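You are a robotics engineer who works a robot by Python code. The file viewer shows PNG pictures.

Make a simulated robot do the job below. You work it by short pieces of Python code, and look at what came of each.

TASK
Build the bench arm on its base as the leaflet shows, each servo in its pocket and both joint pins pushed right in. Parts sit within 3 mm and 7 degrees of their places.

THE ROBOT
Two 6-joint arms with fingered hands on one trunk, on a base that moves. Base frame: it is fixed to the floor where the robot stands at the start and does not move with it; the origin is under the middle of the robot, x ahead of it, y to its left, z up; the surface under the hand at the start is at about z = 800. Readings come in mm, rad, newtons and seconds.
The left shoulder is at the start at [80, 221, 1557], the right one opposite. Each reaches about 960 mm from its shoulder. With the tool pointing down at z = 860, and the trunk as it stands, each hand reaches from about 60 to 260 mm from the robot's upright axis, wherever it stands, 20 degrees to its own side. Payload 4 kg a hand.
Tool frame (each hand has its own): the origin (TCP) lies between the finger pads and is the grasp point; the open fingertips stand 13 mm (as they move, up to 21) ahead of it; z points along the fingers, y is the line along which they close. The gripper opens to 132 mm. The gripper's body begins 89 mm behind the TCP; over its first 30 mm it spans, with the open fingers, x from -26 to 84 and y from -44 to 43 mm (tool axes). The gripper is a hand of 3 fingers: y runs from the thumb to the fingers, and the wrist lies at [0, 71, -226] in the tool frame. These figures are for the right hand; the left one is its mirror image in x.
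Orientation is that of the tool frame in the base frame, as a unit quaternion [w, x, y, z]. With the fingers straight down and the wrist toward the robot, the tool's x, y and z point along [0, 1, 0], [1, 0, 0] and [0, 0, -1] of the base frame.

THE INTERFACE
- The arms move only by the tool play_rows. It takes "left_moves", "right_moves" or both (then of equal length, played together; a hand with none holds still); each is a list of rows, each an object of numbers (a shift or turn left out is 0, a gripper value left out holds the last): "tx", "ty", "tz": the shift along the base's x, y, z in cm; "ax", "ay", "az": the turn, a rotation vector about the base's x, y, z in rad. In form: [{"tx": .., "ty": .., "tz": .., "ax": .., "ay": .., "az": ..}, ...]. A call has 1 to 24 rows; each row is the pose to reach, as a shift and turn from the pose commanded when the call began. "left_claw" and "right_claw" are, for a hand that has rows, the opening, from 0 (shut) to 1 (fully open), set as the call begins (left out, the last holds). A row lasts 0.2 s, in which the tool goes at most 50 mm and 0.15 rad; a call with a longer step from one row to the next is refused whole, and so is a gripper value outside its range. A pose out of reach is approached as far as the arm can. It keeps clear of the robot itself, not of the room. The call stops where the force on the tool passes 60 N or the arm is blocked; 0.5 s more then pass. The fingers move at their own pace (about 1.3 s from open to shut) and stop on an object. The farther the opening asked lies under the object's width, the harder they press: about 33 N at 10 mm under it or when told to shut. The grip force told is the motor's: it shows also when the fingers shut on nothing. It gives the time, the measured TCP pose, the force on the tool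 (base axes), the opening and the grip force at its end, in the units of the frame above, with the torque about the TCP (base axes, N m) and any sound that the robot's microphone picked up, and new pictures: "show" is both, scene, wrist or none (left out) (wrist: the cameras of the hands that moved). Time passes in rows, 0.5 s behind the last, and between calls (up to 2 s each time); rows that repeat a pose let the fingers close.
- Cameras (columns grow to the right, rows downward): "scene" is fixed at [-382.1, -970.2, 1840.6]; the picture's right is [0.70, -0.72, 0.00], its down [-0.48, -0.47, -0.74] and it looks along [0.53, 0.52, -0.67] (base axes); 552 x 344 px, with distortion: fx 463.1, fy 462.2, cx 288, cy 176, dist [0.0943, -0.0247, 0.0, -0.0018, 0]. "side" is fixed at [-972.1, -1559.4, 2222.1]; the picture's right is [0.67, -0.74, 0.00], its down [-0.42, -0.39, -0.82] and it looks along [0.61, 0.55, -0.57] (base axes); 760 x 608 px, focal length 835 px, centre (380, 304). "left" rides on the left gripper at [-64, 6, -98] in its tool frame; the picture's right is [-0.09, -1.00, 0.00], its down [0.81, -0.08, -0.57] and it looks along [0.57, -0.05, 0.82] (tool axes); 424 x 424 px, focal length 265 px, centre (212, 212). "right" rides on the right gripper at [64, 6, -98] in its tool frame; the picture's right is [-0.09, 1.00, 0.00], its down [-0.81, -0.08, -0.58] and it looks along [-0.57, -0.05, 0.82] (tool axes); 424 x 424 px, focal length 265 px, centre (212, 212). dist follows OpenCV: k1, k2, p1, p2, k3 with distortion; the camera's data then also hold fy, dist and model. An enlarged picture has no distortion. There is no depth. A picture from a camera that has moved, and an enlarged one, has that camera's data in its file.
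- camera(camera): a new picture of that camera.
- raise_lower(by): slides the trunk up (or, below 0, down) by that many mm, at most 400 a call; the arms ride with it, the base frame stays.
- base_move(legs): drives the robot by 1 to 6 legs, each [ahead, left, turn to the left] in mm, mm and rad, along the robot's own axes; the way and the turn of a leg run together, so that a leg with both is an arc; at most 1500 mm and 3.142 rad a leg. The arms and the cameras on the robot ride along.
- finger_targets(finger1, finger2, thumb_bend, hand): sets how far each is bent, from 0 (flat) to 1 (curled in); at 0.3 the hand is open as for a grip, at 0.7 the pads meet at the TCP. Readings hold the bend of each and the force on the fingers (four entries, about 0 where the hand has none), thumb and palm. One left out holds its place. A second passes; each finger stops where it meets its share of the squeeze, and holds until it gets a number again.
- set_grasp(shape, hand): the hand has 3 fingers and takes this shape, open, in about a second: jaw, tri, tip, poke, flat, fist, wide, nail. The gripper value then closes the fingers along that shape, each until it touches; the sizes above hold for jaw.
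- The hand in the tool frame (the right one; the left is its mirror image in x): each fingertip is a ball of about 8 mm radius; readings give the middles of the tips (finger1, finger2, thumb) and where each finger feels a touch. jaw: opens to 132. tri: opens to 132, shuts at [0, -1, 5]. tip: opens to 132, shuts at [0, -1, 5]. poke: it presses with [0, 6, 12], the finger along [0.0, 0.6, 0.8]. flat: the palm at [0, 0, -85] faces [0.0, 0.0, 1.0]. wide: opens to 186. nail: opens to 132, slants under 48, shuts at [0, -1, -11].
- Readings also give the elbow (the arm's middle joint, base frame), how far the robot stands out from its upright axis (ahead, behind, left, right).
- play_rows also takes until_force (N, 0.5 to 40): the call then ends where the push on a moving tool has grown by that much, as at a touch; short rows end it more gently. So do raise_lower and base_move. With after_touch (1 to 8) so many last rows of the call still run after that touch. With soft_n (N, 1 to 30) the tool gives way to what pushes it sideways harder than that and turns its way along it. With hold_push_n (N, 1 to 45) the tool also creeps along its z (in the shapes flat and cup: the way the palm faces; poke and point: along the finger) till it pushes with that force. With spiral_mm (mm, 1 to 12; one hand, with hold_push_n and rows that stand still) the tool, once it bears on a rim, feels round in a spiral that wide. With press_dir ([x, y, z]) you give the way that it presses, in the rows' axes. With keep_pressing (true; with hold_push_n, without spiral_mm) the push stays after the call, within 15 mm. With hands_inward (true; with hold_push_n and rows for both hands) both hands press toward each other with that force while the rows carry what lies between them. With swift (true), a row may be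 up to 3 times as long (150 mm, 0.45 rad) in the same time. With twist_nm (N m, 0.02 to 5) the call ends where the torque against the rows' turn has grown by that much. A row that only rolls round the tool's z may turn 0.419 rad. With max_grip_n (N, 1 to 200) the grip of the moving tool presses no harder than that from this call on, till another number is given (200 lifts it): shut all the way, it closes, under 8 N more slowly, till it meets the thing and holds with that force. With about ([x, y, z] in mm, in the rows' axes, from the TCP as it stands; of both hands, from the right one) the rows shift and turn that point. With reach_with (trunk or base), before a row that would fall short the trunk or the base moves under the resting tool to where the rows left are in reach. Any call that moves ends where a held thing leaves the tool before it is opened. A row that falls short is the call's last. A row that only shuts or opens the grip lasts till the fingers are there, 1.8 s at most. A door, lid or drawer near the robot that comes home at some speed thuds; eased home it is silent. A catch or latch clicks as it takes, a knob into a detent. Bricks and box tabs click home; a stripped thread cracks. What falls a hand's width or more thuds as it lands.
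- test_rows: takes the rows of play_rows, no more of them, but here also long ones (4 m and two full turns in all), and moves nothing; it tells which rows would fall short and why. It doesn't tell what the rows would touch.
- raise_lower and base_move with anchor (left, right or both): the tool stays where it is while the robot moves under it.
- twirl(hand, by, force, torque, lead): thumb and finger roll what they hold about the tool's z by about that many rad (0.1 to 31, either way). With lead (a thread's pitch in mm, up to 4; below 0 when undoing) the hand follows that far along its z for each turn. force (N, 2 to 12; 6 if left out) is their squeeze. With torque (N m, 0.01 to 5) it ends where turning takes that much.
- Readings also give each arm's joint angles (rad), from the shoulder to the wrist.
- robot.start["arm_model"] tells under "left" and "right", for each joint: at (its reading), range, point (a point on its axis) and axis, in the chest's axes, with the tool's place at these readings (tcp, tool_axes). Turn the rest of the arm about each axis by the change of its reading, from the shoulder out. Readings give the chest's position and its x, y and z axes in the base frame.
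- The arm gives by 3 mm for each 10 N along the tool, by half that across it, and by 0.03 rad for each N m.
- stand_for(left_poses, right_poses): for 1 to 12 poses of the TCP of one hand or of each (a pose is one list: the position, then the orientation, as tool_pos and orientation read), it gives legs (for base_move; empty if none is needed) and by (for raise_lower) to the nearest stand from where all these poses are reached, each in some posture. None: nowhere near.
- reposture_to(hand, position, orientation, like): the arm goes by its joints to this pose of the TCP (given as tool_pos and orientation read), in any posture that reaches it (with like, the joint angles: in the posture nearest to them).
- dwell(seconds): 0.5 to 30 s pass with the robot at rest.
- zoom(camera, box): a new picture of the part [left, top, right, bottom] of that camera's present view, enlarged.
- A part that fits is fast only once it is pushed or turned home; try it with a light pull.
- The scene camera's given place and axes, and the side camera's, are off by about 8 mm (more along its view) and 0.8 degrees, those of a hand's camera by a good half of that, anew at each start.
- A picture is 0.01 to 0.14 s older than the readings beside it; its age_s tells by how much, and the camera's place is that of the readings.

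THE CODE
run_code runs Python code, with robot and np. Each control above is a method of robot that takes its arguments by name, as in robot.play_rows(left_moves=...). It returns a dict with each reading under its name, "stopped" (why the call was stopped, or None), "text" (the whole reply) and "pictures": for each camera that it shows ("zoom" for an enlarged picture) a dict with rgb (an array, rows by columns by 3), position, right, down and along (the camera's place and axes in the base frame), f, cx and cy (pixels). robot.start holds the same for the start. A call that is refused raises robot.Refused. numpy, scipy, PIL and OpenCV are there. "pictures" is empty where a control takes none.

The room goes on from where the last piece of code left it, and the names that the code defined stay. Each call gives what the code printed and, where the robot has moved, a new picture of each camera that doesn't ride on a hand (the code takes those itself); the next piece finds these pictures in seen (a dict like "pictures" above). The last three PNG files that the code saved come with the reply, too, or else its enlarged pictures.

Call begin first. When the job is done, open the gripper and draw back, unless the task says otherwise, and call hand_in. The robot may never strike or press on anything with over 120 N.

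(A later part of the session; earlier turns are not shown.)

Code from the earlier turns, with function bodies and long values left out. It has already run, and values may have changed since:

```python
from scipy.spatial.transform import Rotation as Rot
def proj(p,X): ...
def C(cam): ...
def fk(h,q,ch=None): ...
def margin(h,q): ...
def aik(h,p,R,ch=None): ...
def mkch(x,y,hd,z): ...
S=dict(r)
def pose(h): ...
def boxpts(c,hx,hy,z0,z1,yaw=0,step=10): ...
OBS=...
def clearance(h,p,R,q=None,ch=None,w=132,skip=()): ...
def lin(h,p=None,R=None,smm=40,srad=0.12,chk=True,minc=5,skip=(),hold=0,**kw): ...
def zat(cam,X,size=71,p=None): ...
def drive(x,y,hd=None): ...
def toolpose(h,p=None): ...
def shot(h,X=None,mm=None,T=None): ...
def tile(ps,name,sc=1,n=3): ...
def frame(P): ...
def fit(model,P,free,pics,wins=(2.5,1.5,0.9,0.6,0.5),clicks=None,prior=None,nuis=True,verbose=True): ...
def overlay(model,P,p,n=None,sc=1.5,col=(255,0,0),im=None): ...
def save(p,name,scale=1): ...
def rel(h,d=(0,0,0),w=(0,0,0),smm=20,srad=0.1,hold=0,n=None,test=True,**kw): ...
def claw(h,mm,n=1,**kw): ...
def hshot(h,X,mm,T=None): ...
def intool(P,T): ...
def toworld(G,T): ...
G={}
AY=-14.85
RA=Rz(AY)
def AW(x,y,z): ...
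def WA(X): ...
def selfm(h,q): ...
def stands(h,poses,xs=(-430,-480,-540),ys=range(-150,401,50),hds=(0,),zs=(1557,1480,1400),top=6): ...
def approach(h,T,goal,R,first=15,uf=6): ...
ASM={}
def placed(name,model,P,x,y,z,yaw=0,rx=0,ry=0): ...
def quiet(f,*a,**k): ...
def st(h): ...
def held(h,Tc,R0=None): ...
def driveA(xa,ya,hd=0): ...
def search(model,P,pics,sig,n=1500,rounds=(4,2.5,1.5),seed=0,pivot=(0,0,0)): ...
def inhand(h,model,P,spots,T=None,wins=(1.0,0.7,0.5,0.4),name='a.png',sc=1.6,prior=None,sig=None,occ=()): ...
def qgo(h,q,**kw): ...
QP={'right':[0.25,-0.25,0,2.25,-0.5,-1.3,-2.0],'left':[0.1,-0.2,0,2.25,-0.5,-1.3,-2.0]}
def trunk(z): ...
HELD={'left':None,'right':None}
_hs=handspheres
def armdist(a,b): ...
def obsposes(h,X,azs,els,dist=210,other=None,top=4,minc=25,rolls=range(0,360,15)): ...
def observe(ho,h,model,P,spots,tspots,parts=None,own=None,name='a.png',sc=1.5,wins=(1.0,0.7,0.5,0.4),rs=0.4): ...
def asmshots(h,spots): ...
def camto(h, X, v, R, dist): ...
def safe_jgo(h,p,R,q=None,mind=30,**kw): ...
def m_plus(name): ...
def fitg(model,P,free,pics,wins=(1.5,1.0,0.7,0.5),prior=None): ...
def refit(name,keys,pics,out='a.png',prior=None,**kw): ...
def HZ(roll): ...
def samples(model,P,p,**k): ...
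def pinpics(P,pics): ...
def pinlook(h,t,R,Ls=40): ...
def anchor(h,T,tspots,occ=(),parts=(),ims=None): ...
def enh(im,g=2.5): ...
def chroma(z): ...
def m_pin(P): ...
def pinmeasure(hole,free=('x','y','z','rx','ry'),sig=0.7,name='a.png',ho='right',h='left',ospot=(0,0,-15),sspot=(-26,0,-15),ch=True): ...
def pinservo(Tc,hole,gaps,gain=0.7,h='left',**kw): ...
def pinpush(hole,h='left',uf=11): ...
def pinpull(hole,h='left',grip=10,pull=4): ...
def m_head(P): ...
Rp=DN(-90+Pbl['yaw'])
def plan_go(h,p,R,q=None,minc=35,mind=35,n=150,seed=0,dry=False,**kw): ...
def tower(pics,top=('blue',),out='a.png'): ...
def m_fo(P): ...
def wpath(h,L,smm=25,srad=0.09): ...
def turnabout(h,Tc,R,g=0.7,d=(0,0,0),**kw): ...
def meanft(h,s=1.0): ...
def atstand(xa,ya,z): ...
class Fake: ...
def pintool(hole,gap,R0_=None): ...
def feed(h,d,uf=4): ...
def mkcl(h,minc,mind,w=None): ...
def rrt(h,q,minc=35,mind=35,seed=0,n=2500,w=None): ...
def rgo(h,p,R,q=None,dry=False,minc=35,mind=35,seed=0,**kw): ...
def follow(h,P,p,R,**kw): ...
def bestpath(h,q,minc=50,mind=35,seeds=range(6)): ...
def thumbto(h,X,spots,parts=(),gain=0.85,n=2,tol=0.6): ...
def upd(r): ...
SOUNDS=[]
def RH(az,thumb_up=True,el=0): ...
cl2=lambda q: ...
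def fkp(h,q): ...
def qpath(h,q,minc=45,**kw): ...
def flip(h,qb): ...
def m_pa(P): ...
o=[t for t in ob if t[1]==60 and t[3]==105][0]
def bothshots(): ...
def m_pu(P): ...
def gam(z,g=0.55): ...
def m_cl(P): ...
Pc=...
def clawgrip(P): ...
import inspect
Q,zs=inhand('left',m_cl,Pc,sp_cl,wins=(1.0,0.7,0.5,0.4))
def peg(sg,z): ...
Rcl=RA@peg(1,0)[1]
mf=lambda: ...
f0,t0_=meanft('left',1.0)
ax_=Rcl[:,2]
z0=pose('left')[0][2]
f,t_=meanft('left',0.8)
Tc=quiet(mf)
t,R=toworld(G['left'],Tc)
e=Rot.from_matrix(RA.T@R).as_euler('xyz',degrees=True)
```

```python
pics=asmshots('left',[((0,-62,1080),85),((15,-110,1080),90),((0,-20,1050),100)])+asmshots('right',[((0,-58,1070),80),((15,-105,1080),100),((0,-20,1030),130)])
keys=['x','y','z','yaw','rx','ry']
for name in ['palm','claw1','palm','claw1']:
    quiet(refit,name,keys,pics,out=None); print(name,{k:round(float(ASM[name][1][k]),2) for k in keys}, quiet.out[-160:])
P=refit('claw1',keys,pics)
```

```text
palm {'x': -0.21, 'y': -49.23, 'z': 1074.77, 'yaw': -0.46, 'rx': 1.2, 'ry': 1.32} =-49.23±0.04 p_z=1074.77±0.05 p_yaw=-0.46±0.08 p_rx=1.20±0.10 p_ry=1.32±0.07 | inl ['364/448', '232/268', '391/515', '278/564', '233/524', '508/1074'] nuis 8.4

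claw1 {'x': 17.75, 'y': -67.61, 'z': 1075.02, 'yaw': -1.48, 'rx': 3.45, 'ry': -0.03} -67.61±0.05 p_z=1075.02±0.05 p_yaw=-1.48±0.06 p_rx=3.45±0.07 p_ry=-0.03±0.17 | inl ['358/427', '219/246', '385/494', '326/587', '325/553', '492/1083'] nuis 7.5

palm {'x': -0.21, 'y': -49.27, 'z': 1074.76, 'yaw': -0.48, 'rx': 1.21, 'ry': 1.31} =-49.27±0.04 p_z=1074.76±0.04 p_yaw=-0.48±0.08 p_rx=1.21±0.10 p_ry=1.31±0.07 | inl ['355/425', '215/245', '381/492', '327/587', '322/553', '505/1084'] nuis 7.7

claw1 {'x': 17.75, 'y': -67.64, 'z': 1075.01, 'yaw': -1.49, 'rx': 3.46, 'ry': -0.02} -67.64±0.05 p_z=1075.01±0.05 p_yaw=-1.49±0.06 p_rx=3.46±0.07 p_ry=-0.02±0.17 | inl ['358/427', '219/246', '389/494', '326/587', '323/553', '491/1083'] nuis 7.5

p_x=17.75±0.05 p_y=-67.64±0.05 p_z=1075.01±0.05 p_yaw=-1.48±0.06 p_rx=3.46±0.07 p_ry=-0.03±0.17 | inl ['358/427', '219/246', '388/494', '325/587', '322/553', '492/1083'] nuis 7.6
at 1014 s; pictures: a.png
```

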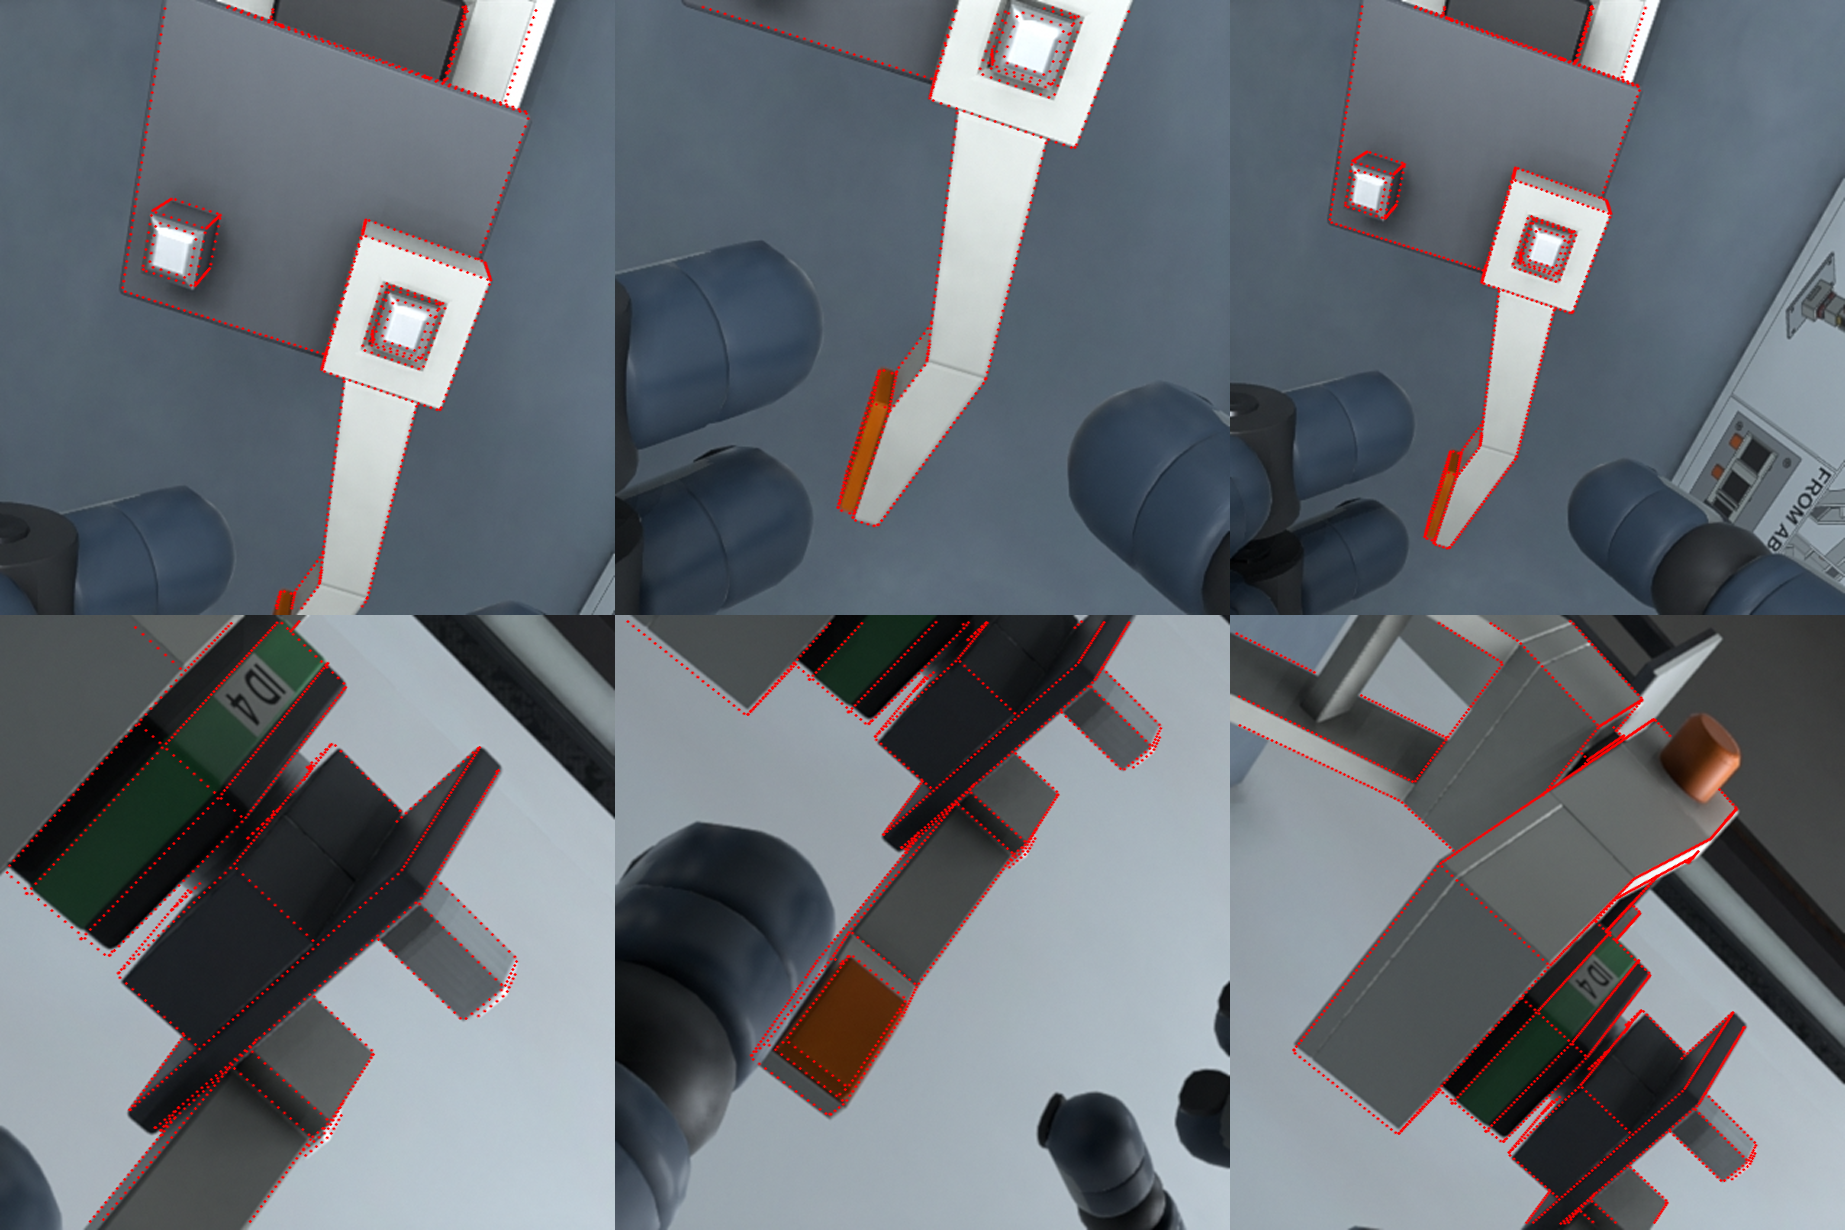

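```python
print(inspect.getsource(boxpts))
t,R=frame(ASM['claw1'][1])
pts=[AW(*(t+R@np.array([x,y,z]))) for (x,y) in[(-10,10),(10,10),(-10,-10),(10,-10),(-4,-22),(7,-22),(-2,-34),(9,-34),(1,-46),(10,-46),(-5,-57),(7,-57),(-5,-67),(5,-67),(-5,-78),(2,-78)] for z in(0,14)]
OBS['asm']=np.vstack([OBS['asm'],pts])
Pc2={k:v for k,v in Pc.items() if k!='_N'}; Pc2.update(sg=-1,x=520.,y=-705.,z=799.8,yaw=62.)
# check against the fixed cameras
zs=[shot(c,np.array([555,-725,807.]),140) for c in('scene','side')]
Pc2=search(m_cl,Pc2,zs,dict(x=6,y=6,yaw=5),n=1500)
Pc2=fit(m_cl,Pc2,['x','y','yaw'],zs[:1],nuis=False)
tile([overlay(m_cl,Pc2,z,None,1.3) for z in zs],'a.png')
g2,Rg2=clawgrip(Pc2); print(g2,WA(g2))
Ppl=dict(Pc2); o=AW(*peg(-1,0)[0]); Ppl.update(x=o[0],y=o[1],z=o[2],yaw=AY-0.5); gp,Rp=clawgrip(Ppl)
stands('right',[(g2,Rg2),(g2+[0,0,80],Rg2)],xs=(-400,-430,-460),ys=(-130,-90,-50),zs=(1557,1480,1400,1320))
stands('right',[(gp,Rp),(gp+[0,0,60],Rp)],xs=(-400,-430,-460),ys=(-130,-90,-50,0,80),zs=(1557,1480,1400,1320))
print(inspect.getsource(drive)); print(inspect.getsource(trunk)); print(QP)
```

```text
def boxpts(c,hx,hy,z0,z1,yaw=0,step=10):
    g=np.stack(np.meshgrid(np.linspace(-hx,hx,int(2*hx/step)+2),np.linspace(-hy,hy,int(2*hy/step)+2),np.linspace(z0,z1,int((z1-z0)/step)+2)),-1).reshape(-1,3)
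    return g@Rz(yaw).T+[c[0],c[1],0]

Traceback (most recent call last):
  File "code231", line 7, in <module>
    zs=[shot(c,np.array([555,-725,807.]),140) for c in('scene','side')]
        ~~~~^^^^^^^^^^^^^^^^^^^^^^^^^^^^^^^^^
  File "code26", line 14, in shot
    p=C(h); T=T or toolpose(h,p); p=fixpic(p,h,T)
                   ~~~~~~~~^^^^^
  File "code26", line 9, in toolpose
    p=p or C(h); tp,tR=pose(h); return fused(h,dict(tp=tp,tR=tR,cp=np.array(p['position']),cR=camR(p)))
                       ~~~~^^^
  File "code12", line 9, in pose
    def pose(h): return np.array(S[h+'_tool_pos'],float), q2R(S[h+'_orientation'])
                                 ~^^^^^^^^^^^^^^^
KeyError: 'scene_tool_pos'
at 1014 s; pictures: none, as the robot has not moved
```

```python
print(QP)
g2,Rg2=clawgrip(Pc2); print(g2,WA(g2))
Ppl=dict(Pc2); o=AW(*peg(-1,0)[0]); Ppl.update(x=o[0],y=o[1],z=o[2],yaw=AY-0.5); gp,Rp=clawgrip(Ppl)
stands('right',[(g2,Rg2),(g2+[0,0,80],Rg2)],xs=(-400,-430,-460),ys=(-130,-90,-50),zs=(1557,1480,1400,1320))
stands('right',[(gp,Rp),(gp+[0,0,60],Rp)],xs=(-400,-430,-460),ys=(-130,-90,-50,0,80),zs=(1557,1480,1400,1320))
```

```text
{'right': [0.25, -0.25, 0, 2.25, -0.5, -1.3, -2.0], 'left': [0.5, 0.0, 0, 2.1, -0.5, -1.3, -2.0]}
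[ 545.87 -722.38  815.5 ] [ 301.25 -407.3   815.5 ]
right [(0.3, -400, -130, 0, 1320), (0.28, -400, -90, 0, 1320), (0.27, -400, -50, 0, 1320), (0.26, -430, -130, 0, 1320), (0.16, -430, -90, 0, 1320), (0.13, -400, -130, 0, 1400)] | now -9.00
right [(0.33, -460, -50, 0, 1557), (0.31, -460, -90, 0, 1557), (0.3, -460, -130, 0, 1557), (0.28, -430, -90, 0, 1557), (0.27, -430, -50, 0, 1557), (0.27, -460, 0, 0, 1557)] | now 0.07
at 1014 s; pictures: none, as the robot has not moved
```

```python
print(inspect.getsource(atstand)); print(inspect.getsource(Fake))
def parkcheck(h,q,route):
    q=np.array(q,float); out=[]
    for xa,ya,z in route:
        o=AW(xa,ya,0); ch=mkch(o[0],o[1],AY,z); p,R=fk(h,q,ch)[:2]
        cl=clearance(h,p,R,q,ch,w=40); out.append((WA(p).round(0).tolist(),{k:int(v) for k,v in cl.items() if v<150}))
    print(h,q,round(margin(h,q),2),round(selfm(h,q),2))
    for o in out: print('   ',o)
route=[(-454,83,1540),(-445,0,1540),(-440,-60,1540),(-430,-125,1540),(-430,-125,1430),(-430,-125,1320)]
parkcheck('left',[0.9,0,0,2.1,0.7,-1.3,2.2],route); parkcheck('left',[0.5,0.25,0,2.25,-0.5,-1.3,-2.0],route); parkcheck('left',[0.0,0.3,0,2.25,-0.5,-1.6,-2.0],route)
parkcheck('right',[0.55,-0.3,0,2.25,-0.5,-1.3,-2.0],route); parkcheck('right',[0.25,-0.25,0,2.25,-0.5,-1.3,-2.0],route)
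o=AW(-430,-125,0)
for z,pp in[(1320,(g2,Rg2)),(1320,(g2+[0,0,60],Rg2)),(1540,(gp,Rp))]:
    ch=mkch(o[0],o[1],AY,z)
    for q in aik('right',*pp,ch)[:2]: print(z,q,round(margin('right',q),2),{k:int(v) for k,v in clearance('right',*pp,q,ch,w=35).items()})
```

```text
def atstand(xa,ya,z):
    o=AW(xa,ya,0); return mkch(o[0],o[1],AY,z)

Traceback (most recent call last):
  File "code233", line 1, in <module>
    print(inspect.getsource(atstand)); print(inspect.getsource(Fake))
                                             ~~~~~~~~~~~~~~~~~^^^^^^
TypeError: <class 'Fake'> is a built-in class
at 1014 s; pictures: none, as the robot has not moved
```

```python
def parkcheck(h,q,route):
    q=np.array(q,float); out=[]
    for xa,ya,z in route:
        ch=atstand(xa,ya,z); p,R=fk(h,q,ch)[:2]
        cl=clearance(h,p,R,q,ch,w=40); out.append((WA(p).round(0).tolist(),{k:int(v) for k,v in cl.items() if v<150}))
    print(h,q,round(margin(h,q),2),round(selfm(h,q),2))
    for o in out: print('   ',o)
route=[(-454,83,1540),(-445,0,1540),(-440,-60,1540),(-430,-125,1540),(-430,-125,1430),(-430,-125,1320)]
parkcheck('left',[0.9,0,0,2.1,0.7,-1.3,2.2],route); parkcheck('left',[0.5,0.25,0,2.25,-0.5,-1.3,-2.0],route); parkcheck('left',[0.0,0.3,0,2.25,-0.5,-1.6,-2.0],route)
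parkcheck('right',[0.55,-0.3,0,2.25,-0.5,-1.3,-2.0],route); parkcheck('right',[0.25,-0.25,0,2.25,-0.5,-1.3,-2.0],route)
for z,pp in[(1320,(g2,Rg2)),(1320,(g2+[0,0,60],Rg2)),(1540,(gp,Rp))]:
    ch=atstand(-430,-125,z)
    for q in aik('right',*pp,ch)[:2]: print(z,q,round(margin('right',q),2),{k:int(v) for k,v in clearance('right',*pp,q,ch,w=35).items()})
```

```text
left [ 0.9  0.   0.   2.1  0.7 -1.3  2.2] 0.47 1.65
    ([-12.0, 616.0, 1121.0], {})
    ([-3.0, 533.0, 1121.0], {})
    ([2.0, 473.0, 1121.0], {})
    ([12.0, 408.0, 1121.0], {})
    ([12.0, 408.0, 1011.0], {'pins': 140})
    ([12.0, 408.0, 901.0], {'table': 77, 'pins': 58})
left [ 0.5   0.25  0.    2.25 -0.5  -1.3  -2.  ] 0.32 2.57
    ([106.0, 603.0, 1318.0], {})
    ([115.0, 520.0, 1318.0], {})
    ([120.0, 460.0, 1318.0], {})
    ([130.0, 395.0, 1318.0], {})
    ([130.0, 395.0, 1208.0], {})
    ([130.0, 395.0, 1098.0], {'table': 101, 'asm': 131})
left [ 0.    0.3   0.    2.25 -0.5  -1.6  -2.  ] 0.32 2.56
    ([162.0, 335.0, 1293.0], {})
    ([171.0, 252.0, 1293.0], {})
    ([176.0, 192.0, 1293.0], {})
    ([186.0, 127.0, 1293.0], {})
    ([186.0, 127.0, 1183.0], {'asm': 100})
    ([186.0, 127.0, 1073.0], {'table': 109, 'leaf': 122, 'asm': 33})
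right [ 0.55 -0.3   0.    2.25 -0.5  -1.3  -2.  ] 0.32 0.54
    ([-80.0, -357.0, 1055.0], {})
    ([-71.0, -440.0, 1055.0], {})
    ([-66.0, -500.0, 1055.0], {})
    ([-56.0, -565.0, 1055.0], {})
    ([-56.0, -565.0, 945.0], {'table': 126})
    ([-56.0, -565.0, 835.0], {'table': 16})
right [ 0.25 -0.25  0.    2.25 -0.5  -1.3  -2.  ] 0.32 0.78
    ([-5.0, -266.0, 1074.0], {'asm': 72})
    ([4.0, -349.0, 1074.0], {'asm': 149})
    ([9.0, -409.0, 1074.0], {})
    ([19.0, -474.0, 1074.0], {})
    ([19.0, -474.0, 964.0], {'table': 144})
    ([19.0, -474.0, 854.0], {'table': 34})
1320 [ 0.2   0.82  0.    0.7   0.7  -1.45  1.65] 0.56 {'table': 2, 'leaf': 56, 'asm': 203, 'pins': 759, 'wall': 13, 'fing2': 6}
1320 [ 0.2   0.82  0.    0.7  -2.44  1.45 -1.49] 0.42 {'table': 2, 'leaf': 56, 'asm': 203, 'pins': 759, 'wall': 13, 'fing2': 6}
1320 [ 0.2   0.8   0.    0.91  0.69 -1.59  1.77] 0.42 {'table': 62, 'leaf': 54, 'asm': 203, 'pins': 757, 'wall': 12, 'fing2': 49}
1320 [ 0.2   0.8   0.    0.91 -2.45  1.59 -1.37] 0.41 {'table': 62, 'leaf': 54, 'asm': 203, 'pins': 757, 'wall': 12, 'fing2': 49}
1540 [-0.78  0.04  0.    2.09 -0.53 -1.63 -2.41] 0.38 {'table': 277, 'leaf': 280, 'asm': 3, 'pins': 517, 'wall': 357, 'fing2': 468}
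1540 [-0.78  0.04  0.    2.09  2.61  1.63  0.73] 0.25 {'table': 277, 'leaf': 280, 'asm': 3, 'pins': 517, 'wall': 357, 'fing2': 468}
at 1014 s; pictures: none, as the robot has not moved
```

```python
rel('left',(0,0,35),smm=20)
qpath('left',[0.5,0.25,0,2.25,-0.5,-1.3,-2.0],minc=45); st('left')
qpath('right',[0.55,-0.3,0,2.25,-0.5,-1.3,-2.0],minc=40); st('right')
```

```text
via [ 0.5   0.25  0.    2.25 -0.5  -1.3  -2.  ] [ 110.  599. 1317.]
path n 22 margin 0.23 jump 0.07 qend [ 0.5   0.25  0.    2.24 -0.51 -1.29 -1.99] {'table': 322, 'leaf': 194, 'asm': 75, 'pins': 288, 'wall': 157, 'fing2': 513}
left pos [ 620.7  301.3 1313.1] A [ 111.22  601.37 1313.1 ] yaw -101.2 z [0.771, 0.057, -0.634] F_A [-0.17 -0.15 -0.1 ] T [0.0, 0.01, 0.03] w 25.3 gf 0.0 q [ 0.5   0.24  0.    2.26 -0.5  -1.29 -2.01]
  via [ 0.55 -0.3   0.    2.25 -0.5  -1.3  -2.  ] [ -79. -358. 1053.]
path n 17 margin 0.25 jump 0.11 qend [ 0.54 -0.3   0.    2.24 -0.51 -1.3  -1.99] {'table': 148, 'leaf': 261, 'asm': 70, 'pins': 579, 'wall': 431, 'fing2': 364}
right pos [ 192.3 -576.6 1051.5] A [ -77.88 -357.   1051.5 ] yaw 72.9 z [0.309, -0.146, -0.94] F_A [ 0.82  0.01 -0.4 ] T [0.02, 0.03, -0.01] w 98.7 gf 0.0 q [ 0.55 -0.31  0.    2.25 -0.5  -1.29 -1.99]
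at 1027 s; pictures: scene, side
```

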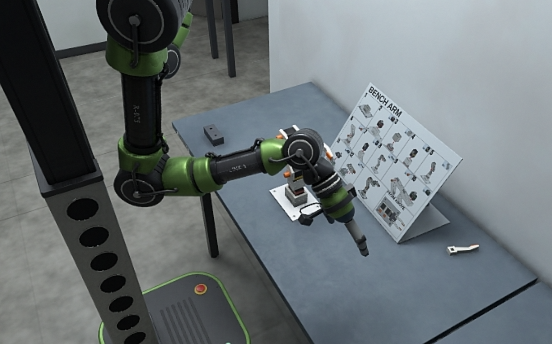

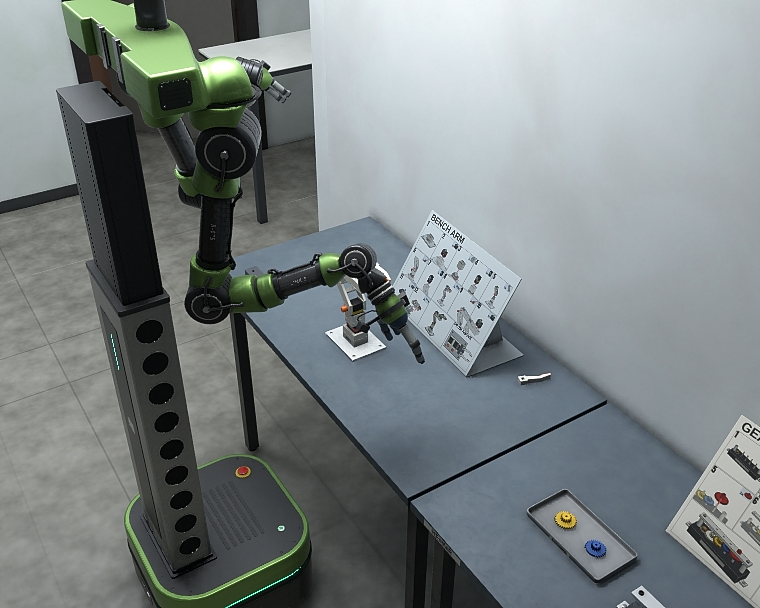

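```python
driveA(-430,-122)
print(S['chest position'])
claw('right',35,1)
# a viewing pose, drawn back from the wall
pv=g2+RA@[-60,-10,0]; pv[2]=815.5+220+90
qs=aik('right',pv,Rg2)
for q in qs[:3]: print(q,round(margin('right',q),2),{k:int(v) for k,v in clearance('right',pv,Rg2,q,w=35).items()})
```

```text
robot (array([ -88.53, -263.1 ]), np.float64(-15.052103406771815)) [-85.5, -261.5, -0.263] None
A [-429.67 -125.95    0.  ]
[-83.7, -264.4, 1539.6]
[ 0.23  0.63  0.    1.31  0.72 -1.79  1.89] 0.22 {'table': 312, 'leaf': 106, 'asm': 269, 'pins': 826, 'wall': 73, 'fing2': 298}
[ 0.23  0.63  0.    1.31 -2.42  1.79 -1.25] 0.22 {'table': 312, 'leaf': 106, 'asm': 269, 'pins': 826, 'wall': 73, 'fing2': 298}
[-2.91 -1.89  0.    1.31 -2.08 -0.83  0.83] -1.04 {'table': 312, 'leaf': 106, 'asm': 328, 'pins': 873, 'wall': 73, 'fing2': 298}
at 1031 s; pictures: scene, side
```

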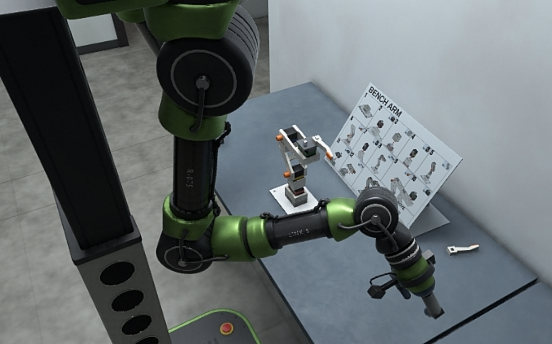

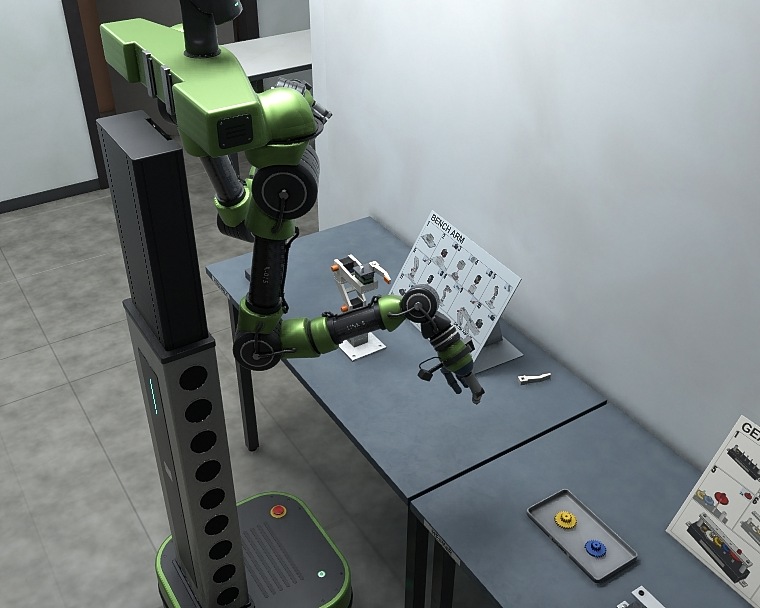

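```python
P=bestpath('right',qs[0],minc=55,mind=35)
follow('right',P,pv,Rg2); st('right')
save(robot.camera(camera='right')['pictures']['right']['rgb'],'a.png') if False else tile([C('right')['rgb']],'a.png')
```

```text
via [ 0.23  0.63  0.    1.31  0.72 -1.79  1.89] [ 242. -416. 1126.]
path n 35 margin 0.22 jump 0.12 qend [ 0.23  0.63  0.    1.31  0.72 -1.79  1.89] {'table': 234, 'leaf': 106, 'asm': 269, 'pins': 753, 'wall': 73, 'fing2': 268}
right pos [ 484.6 -719.5 1123.9] A [ 241.29 -420.22 1123.9 ] yaw -124.6 z [-0.003, -0.003, -1.0] F_A [-0.1   0.39  0.3 ] T [-0.02, 0.04, 0.01] w 34.9 gf 0.0 q [ 0.24  0.62  0.    1.34  0.72 -1.81  1.9 ]
at 1040 s; pictures: scene, side, a.png
```

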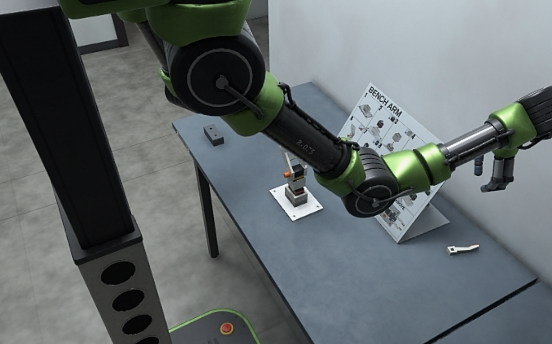

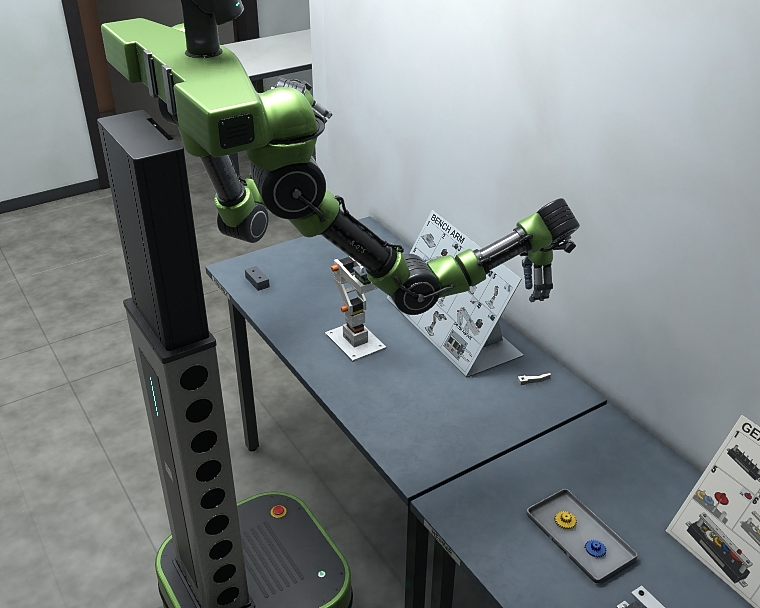

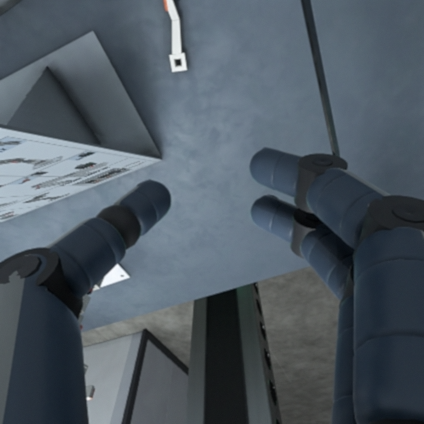

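```python
T=toolpose('right'); t,R=frame(Pc2)
z=hshot('right',t+R@[0,-20,7],110,T)
Pc2=search(m_cl,Pc2,[z],dict(x=5,y=5,yaw=5),n=2500)
Pc2=fit(m_cl,Pc2,['x','y','yaw'],[z],nuis=False)
print(WA(frame(Pc2)[0]),WA(clawgrip(Pc2)[0]))
import cv2
def dots(p,X,sc=2,col=(255,0,0)):
    im=cv2.resize(p['rgb'],None,fx=sc,fy=sc)
    for x in X:
        if (x-np.array(p['position']))@np.array(p['along'])<20: continue
        u,v=proj(p,x); 
        if abs(u)<3000 and abs(v)<3000: cv2.circle(im,(int(u*sc),int(v*sc)),1,col,-1)
    return im
wl=np.array([AW(423,y,800) for y in range(-800,500,15)])
tile([overlay(m_cl,Pc2,z,None,1.5),dots(shot('right'),OBS['leaf'][::3],1.5),dots(zat('side',AW(350,-400,830),200),wl,0.85)],'a.png')
```

```text
x=529.20±0.05 y=-696.50±0.05 yaw=56.84±0.08 | inl ['179/246'] | nuis max 0.0
[ 278.51 -386.55  799.8 ] [ 306.93 -399.33  815.5 ]
at 1040 s; pictures: a.png
```

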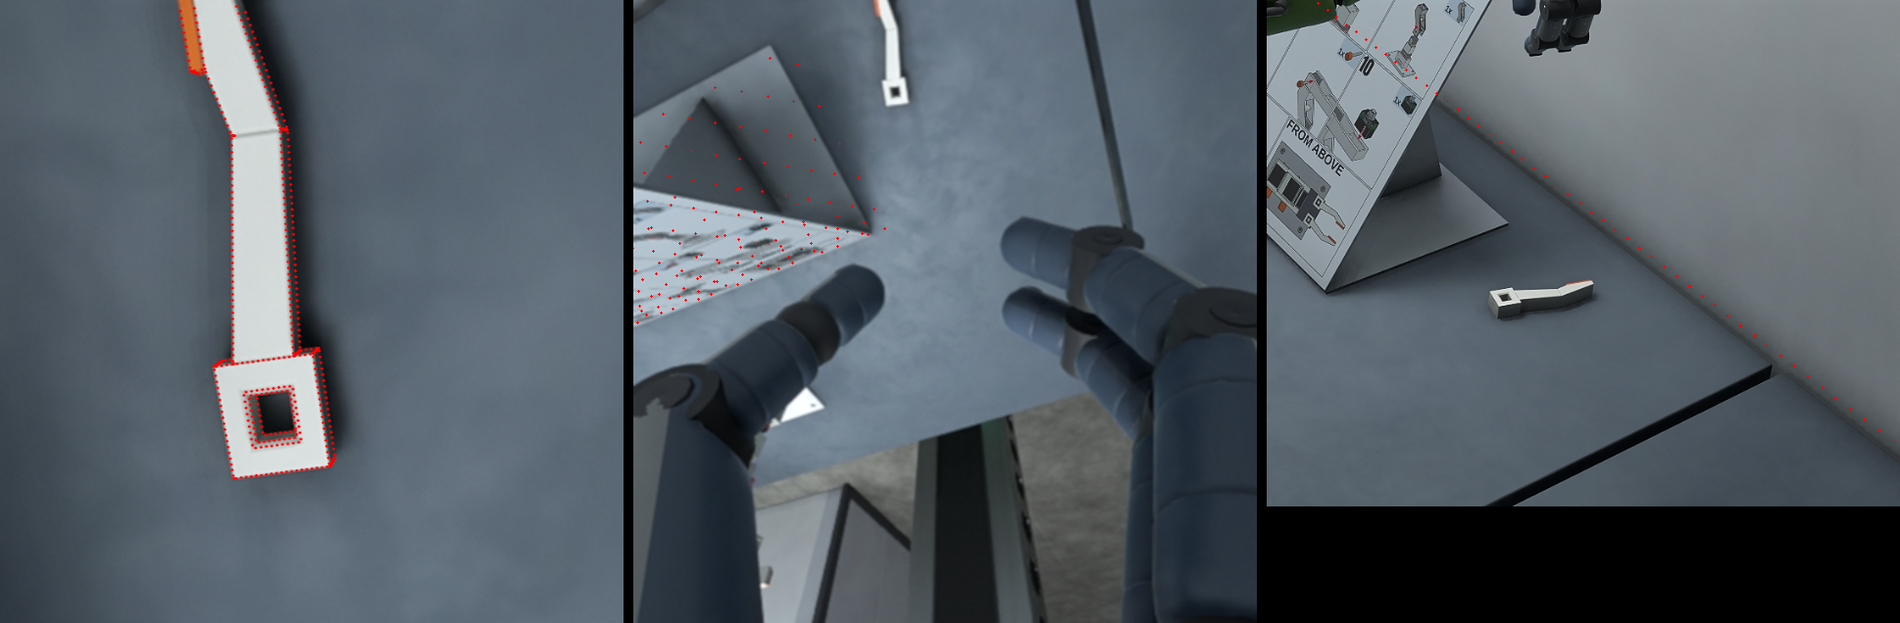

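```python
ims=[]
for c,size in(('side',130),('scene',130)):
    z=zat(c,AW(350,-430,810),size)
    Qs=search(m_cl,Pc2,[z],dict(x=8,y=8),n=1500); Qs=quiet(fit,m_cl,Qs,['x','y'],[z],nuis=False)
    off=np.array([Qs['x']-Pc2['x'],Qs['y']-Pc2['y'],0]); print(c,off)
    im=overlay(m_cl,Qs,z,None,1.3); 
    for xx,col in((403,(0,255,0)),(413,(255,255,0)),(423,(255,0,0))):
        for y in range(-600,-250,12):
            u,v=proj(z,AW(xx,y,800)+off); cv2.circle(im,(int(u*1.3),int(v*1.3)),1,col,-1)
    ims.append(im)
tile(ims,'a.png')
print(_hs('right',35))
```

```text
side [-7.99 -5.76  0.  ]
scene [ -4.32 -26.66   0.  ]
[[  12.     25.5     5.      8.  ]
 [ -12.     25.5     5.      8.  ]
 [   0.    -25.5     5.      8.  ]
 [  12.     37.8   -14.      9.  ]
 [ -12.     37.8   -14.      9.  ]
 [   0.    -37.8   -14.      9.  ]
 [  12.     46.13  -33.     10.  ]
 [ -12.     46.13  -33.     10.  ]
 [   0.    -46.13  -33.     10.  ]
 [  12.     48.03  -52.     11.  ]
 [ -12.     48.03  -52.     11.  ]
 [   0.    -48.03  -52.     11.  ]
 [  12.     43.5   -71.     12.  ]
 [ -12.     43.5   -71.     12.  ]
 [   0.    -43.5   -71.     12.  ]
 [  12.     35.    -90.     13.  ]
 [ -12.     35.    -90.     13.  ]
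 [   0.    -35.    -90.     13.  ]
 [   0.      0.   -115.     42.  ]
 [  64.      6.   -105.     25.  ]
 [  50.      6.   -125.     30.  ]
 [   0.     15.   -160.     48.  ]
 [   0.     45.   -195.     48.  ]
 [   0.     71.   -226.     58.  ]]
at 1040 s; pictures: a.png
```

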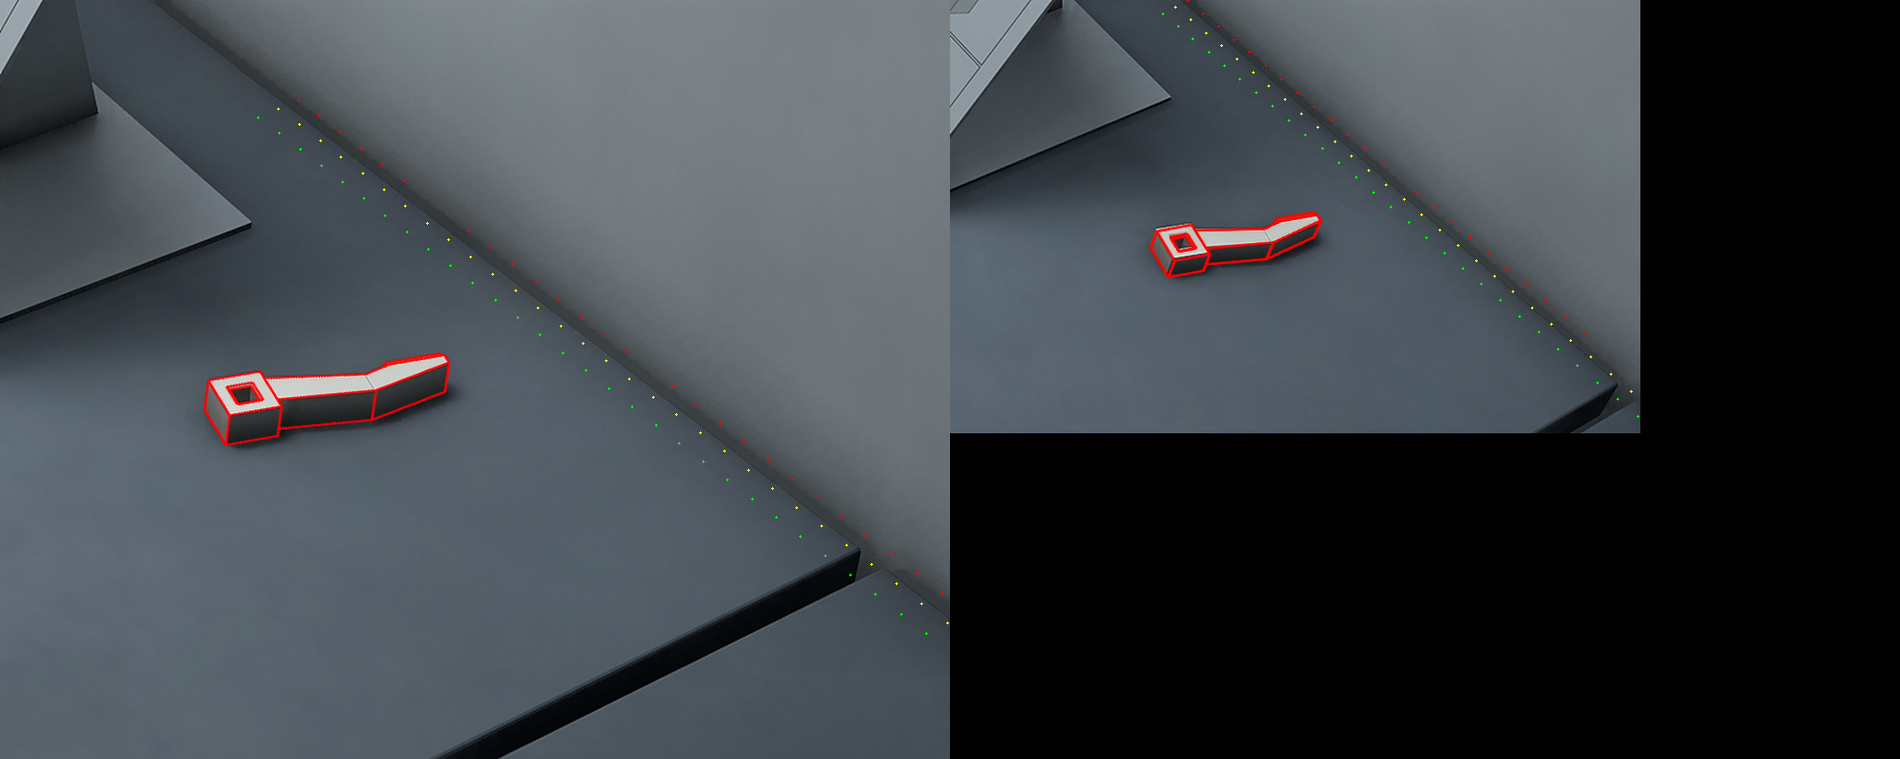

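```python
print(WA(OBS['wall'][0]))
trunk(1325); st('right'); st('left')
g2,Rg2=clawgrip(Pc2)
for dz in(45,0):
    for q in aik('right',g2+[0,0,dz],Rg2)[:1]: print(q,round(margin('right',q),2),{k:int(v) for k,v in clearance('right',g2+[0,0,dz],Rg2,q,w=35).items()})
T=toolpose('right'); t,R=frame(Pc2)
z=hshot('right',t+R@[0,-30,7],110,T)
Pc2=search(m_cl,Pc2,[z],dict(x=2,y=2,z=1,yaw=1),n=1000)
Pc2=fit(m_cl,Pc2,['x','y','z','yaw'],[z],nuis=False,prior=dict(z=(799.8,0.7)))
tile([overlay(m_cl,Pc2,z,None,1.5),C('right')['rgb']],'a.png')
```

```text
[386.8  983.46 800.  ]
chest [-81.7, -262.1, 1329.1]
right pos [ 485.7 -718.1  909.5] A [ 241.99 -418.58  909.5 ] yaw -124.4 z [-0.003, -0.003, -1.0] F_A [ 0.24 -0.14  0.5 ] T [0.01, -0.03, -0.01] w 34.9 gf 0.1 q [ 0.24  0.62  0.    1.33  0.71 -1.8   1.89]
left pos [ 587.6   96.6 1100.5] A [ 131.69  395.02 1100.5 ] yaw -101.2 z [0.771, 0.057, -0.634] F_A [-0.14 -0.24  1.3 ] T [0.01, 0.0, 0.01] w 25.3 gf 0.1 q [ 0.5   0.23  0.    2.26 -0.5  -1.29 -2.  ]
[ 0.18  0.79  0.    0.86  0.68 -1.48  1.81] 0.53 {'table': 47, 'leaf': 49, 'asm': 198, 'pins': 753, 'wall': 13, 'fing2': 32}
[ 0.18  0.82  0.    0.69  0.7  -1.37  1.72] 0.64 {'table': 2, 'leaf': 49, 'asm': 198, 'pins': 756, 'wall': 10, 'fing2': -1}
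x=530.11±0.05 y=-696.25±0.16 z=799.36±0.46 yaw=56.88±0.12 | inl ['152/204'] | nuis max 0.0
at 1043 s; pictures: scene, side, a.png
```

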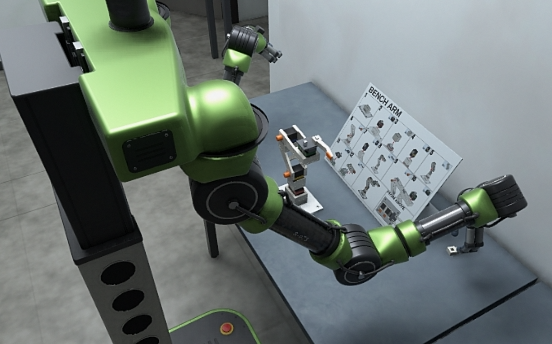

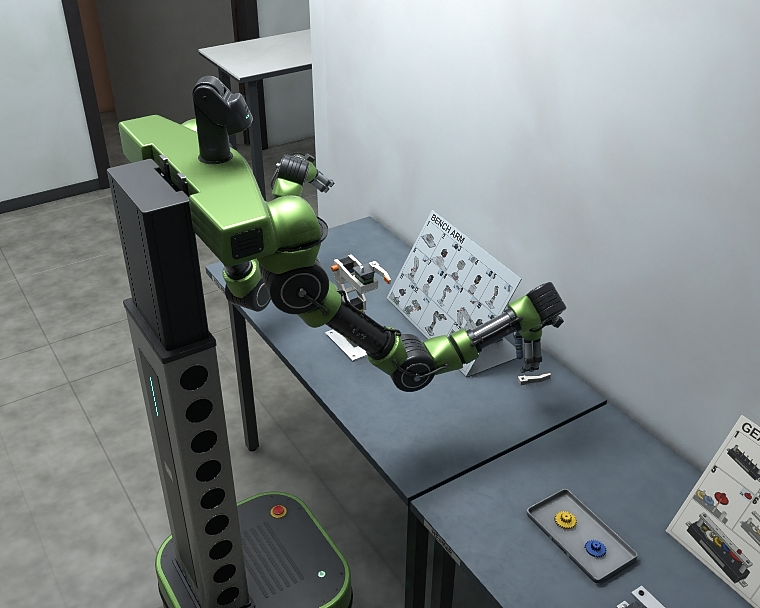

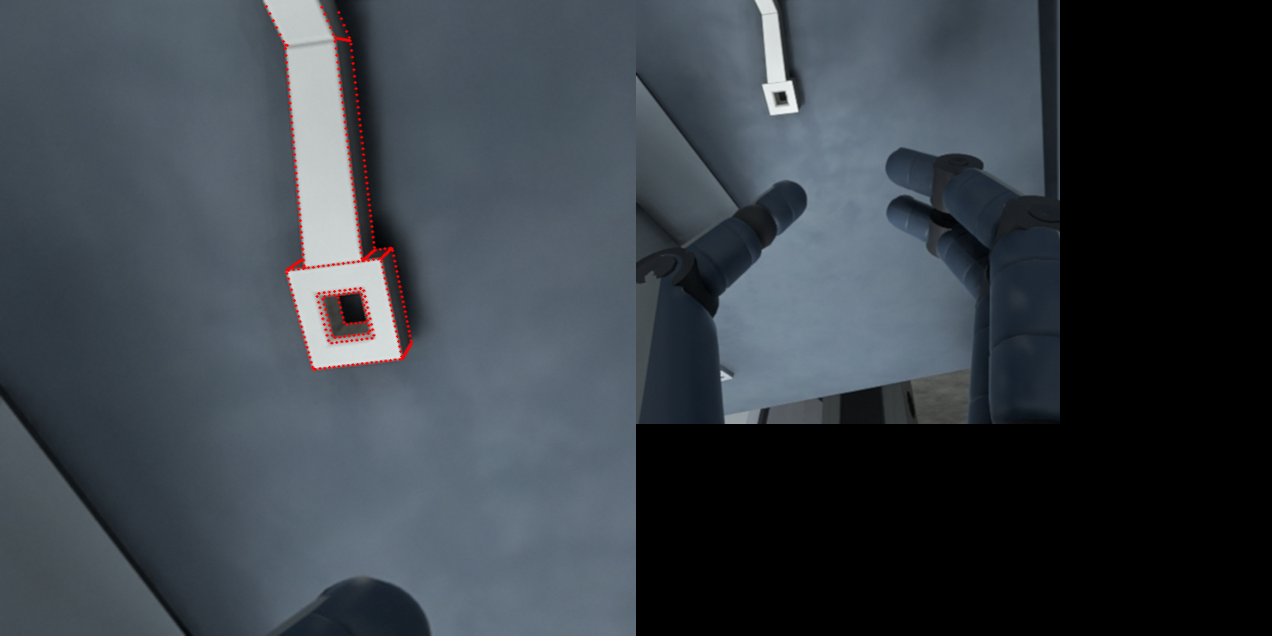

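```python
g2,Rg2=clawgrip(Pc2)
lin('right',g2+[0,0,45],Rg2,smm=15,minc=5,skip=('fing2',),until_force=5,hold=1); print(S['stopped']); st('right')
T=toolpose('right'); t,R=frame(Pc2)
zs=[hshot('right',t+R@[0,-8,7],60,T),hshot('right',t+R@[-3,-52,7],70,T)]
Pc2=search(m_cl,Pc2,zs,dict(x=1,y=1,z=0.5,yaw=0.5),n=600)
Pc2=fit(m_cl,Pc2,['x','y','z','yaw'],zs,nuis=False,prior=dict(z=(799.8,0.7)))
tile([overlay(m_cl,Pc2,z,None,1.5) for z in zs],'a.png')
```

```text
None
right pos [ 553.5 -715.4  860.3] A [ 306.83 -398.59  860.3 ] yaw -129.0 z [-0.002, 0.005, -1.0] F_A [0.07 0.53 0.  ] T [-0.02, 0.02, 0.01] w 34.9 gf 0.2 q [ 0.18  0.78  0.    0.9   0.68 -1.51  1.82]
x=529.90±0.08 y=-696.12±0.08 z=799.34±0.19 yaw=56.90±0.05 | inl ['156/176', '170/173'] | nuis max 0.0
at 1047 s; pictures: scene, side, a.png
```

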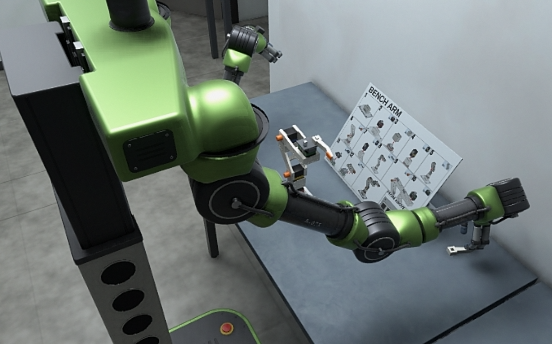

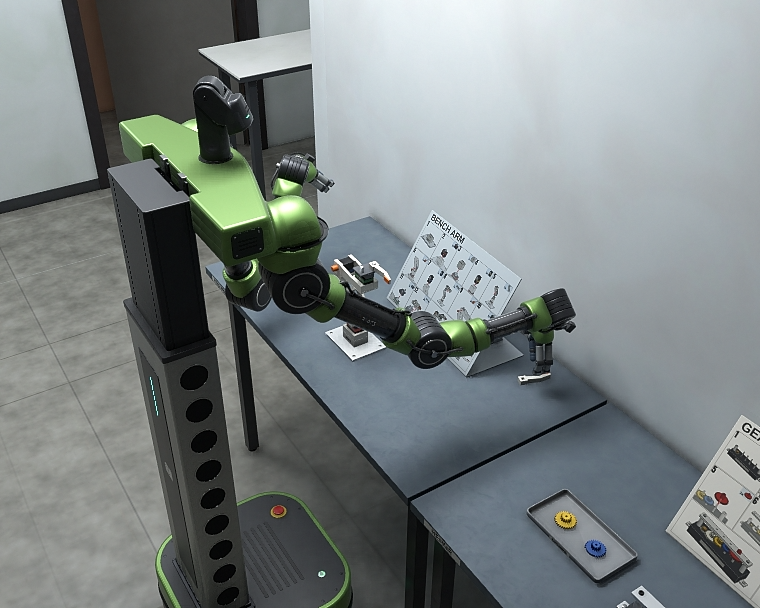

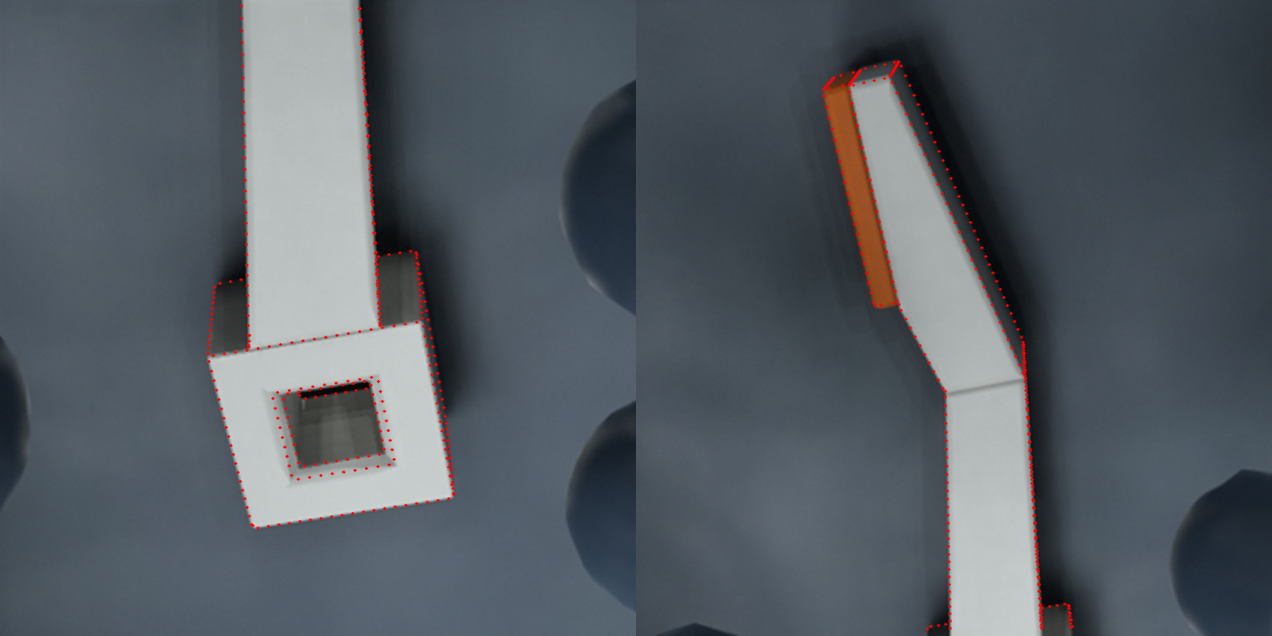

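```python
g2,Rg2=clawgrip(Pc2)
approach('right',T,g2+[0,0,0.5],Rg2,first=14,uf=3.5); print(S['stopped']); meanft('right',0.6)
T2=toolpose('right'); G['right']=intool(Pc2,T2)
sp_c2=[((0,-8,7),60),((-3,-56,7),65)]
Q,zs=inhand('right',m_cl,Pc2,sp_c2,T=T2,prior=dict(rx=(0,0.1),ry=(0,0.1)),wins=(1.2,0.8,0.5,0.4))
t,R=toworld(G['right'],T2); print(t,T2[1].T@(t+R@[-3.2,-31,7]-T2[0]))
```

```text
approach [ -0.13  -0.23 -45.14] [-0.2  -0.11 -0.35]
right pos [ 553.3 -716.3  815.3] A [ 306.87 -399.52  815.3 ] yaw -129.5 z [0.001, -0.003, -1.0] F_A [-0.07 -0.53  0.2 ] T [0.05, -0.02, 0.0] w 34.9 gf 0.1 q [ 0.18  0.79  0.    0.75  0.69 -1.39  1.74]
None
  meanF_A [-0.04 -0.01  0.12] T_A [-0.01, -0.003, -0.02]
x=-0.20±0.04 y=0.81±0.11 z=0.19±0.14 yaw=-0.02±0.05 rx=-0.01±0.10 ry=-0.05±0.09 | inl ['169/178', '153/156'] | nuis max 0.0
  in tool [-31.8    0.2   14.75] axes [[-0.112, -0.994, 0.003], [-0.994, 0.112, 0.002], [-0.002, -0.002, -1.0]]
[ 529.11 -695.84  799.52] [-0.62 -0.07  7.83]
at 1051 s; pictures: scene, side, a.png
```

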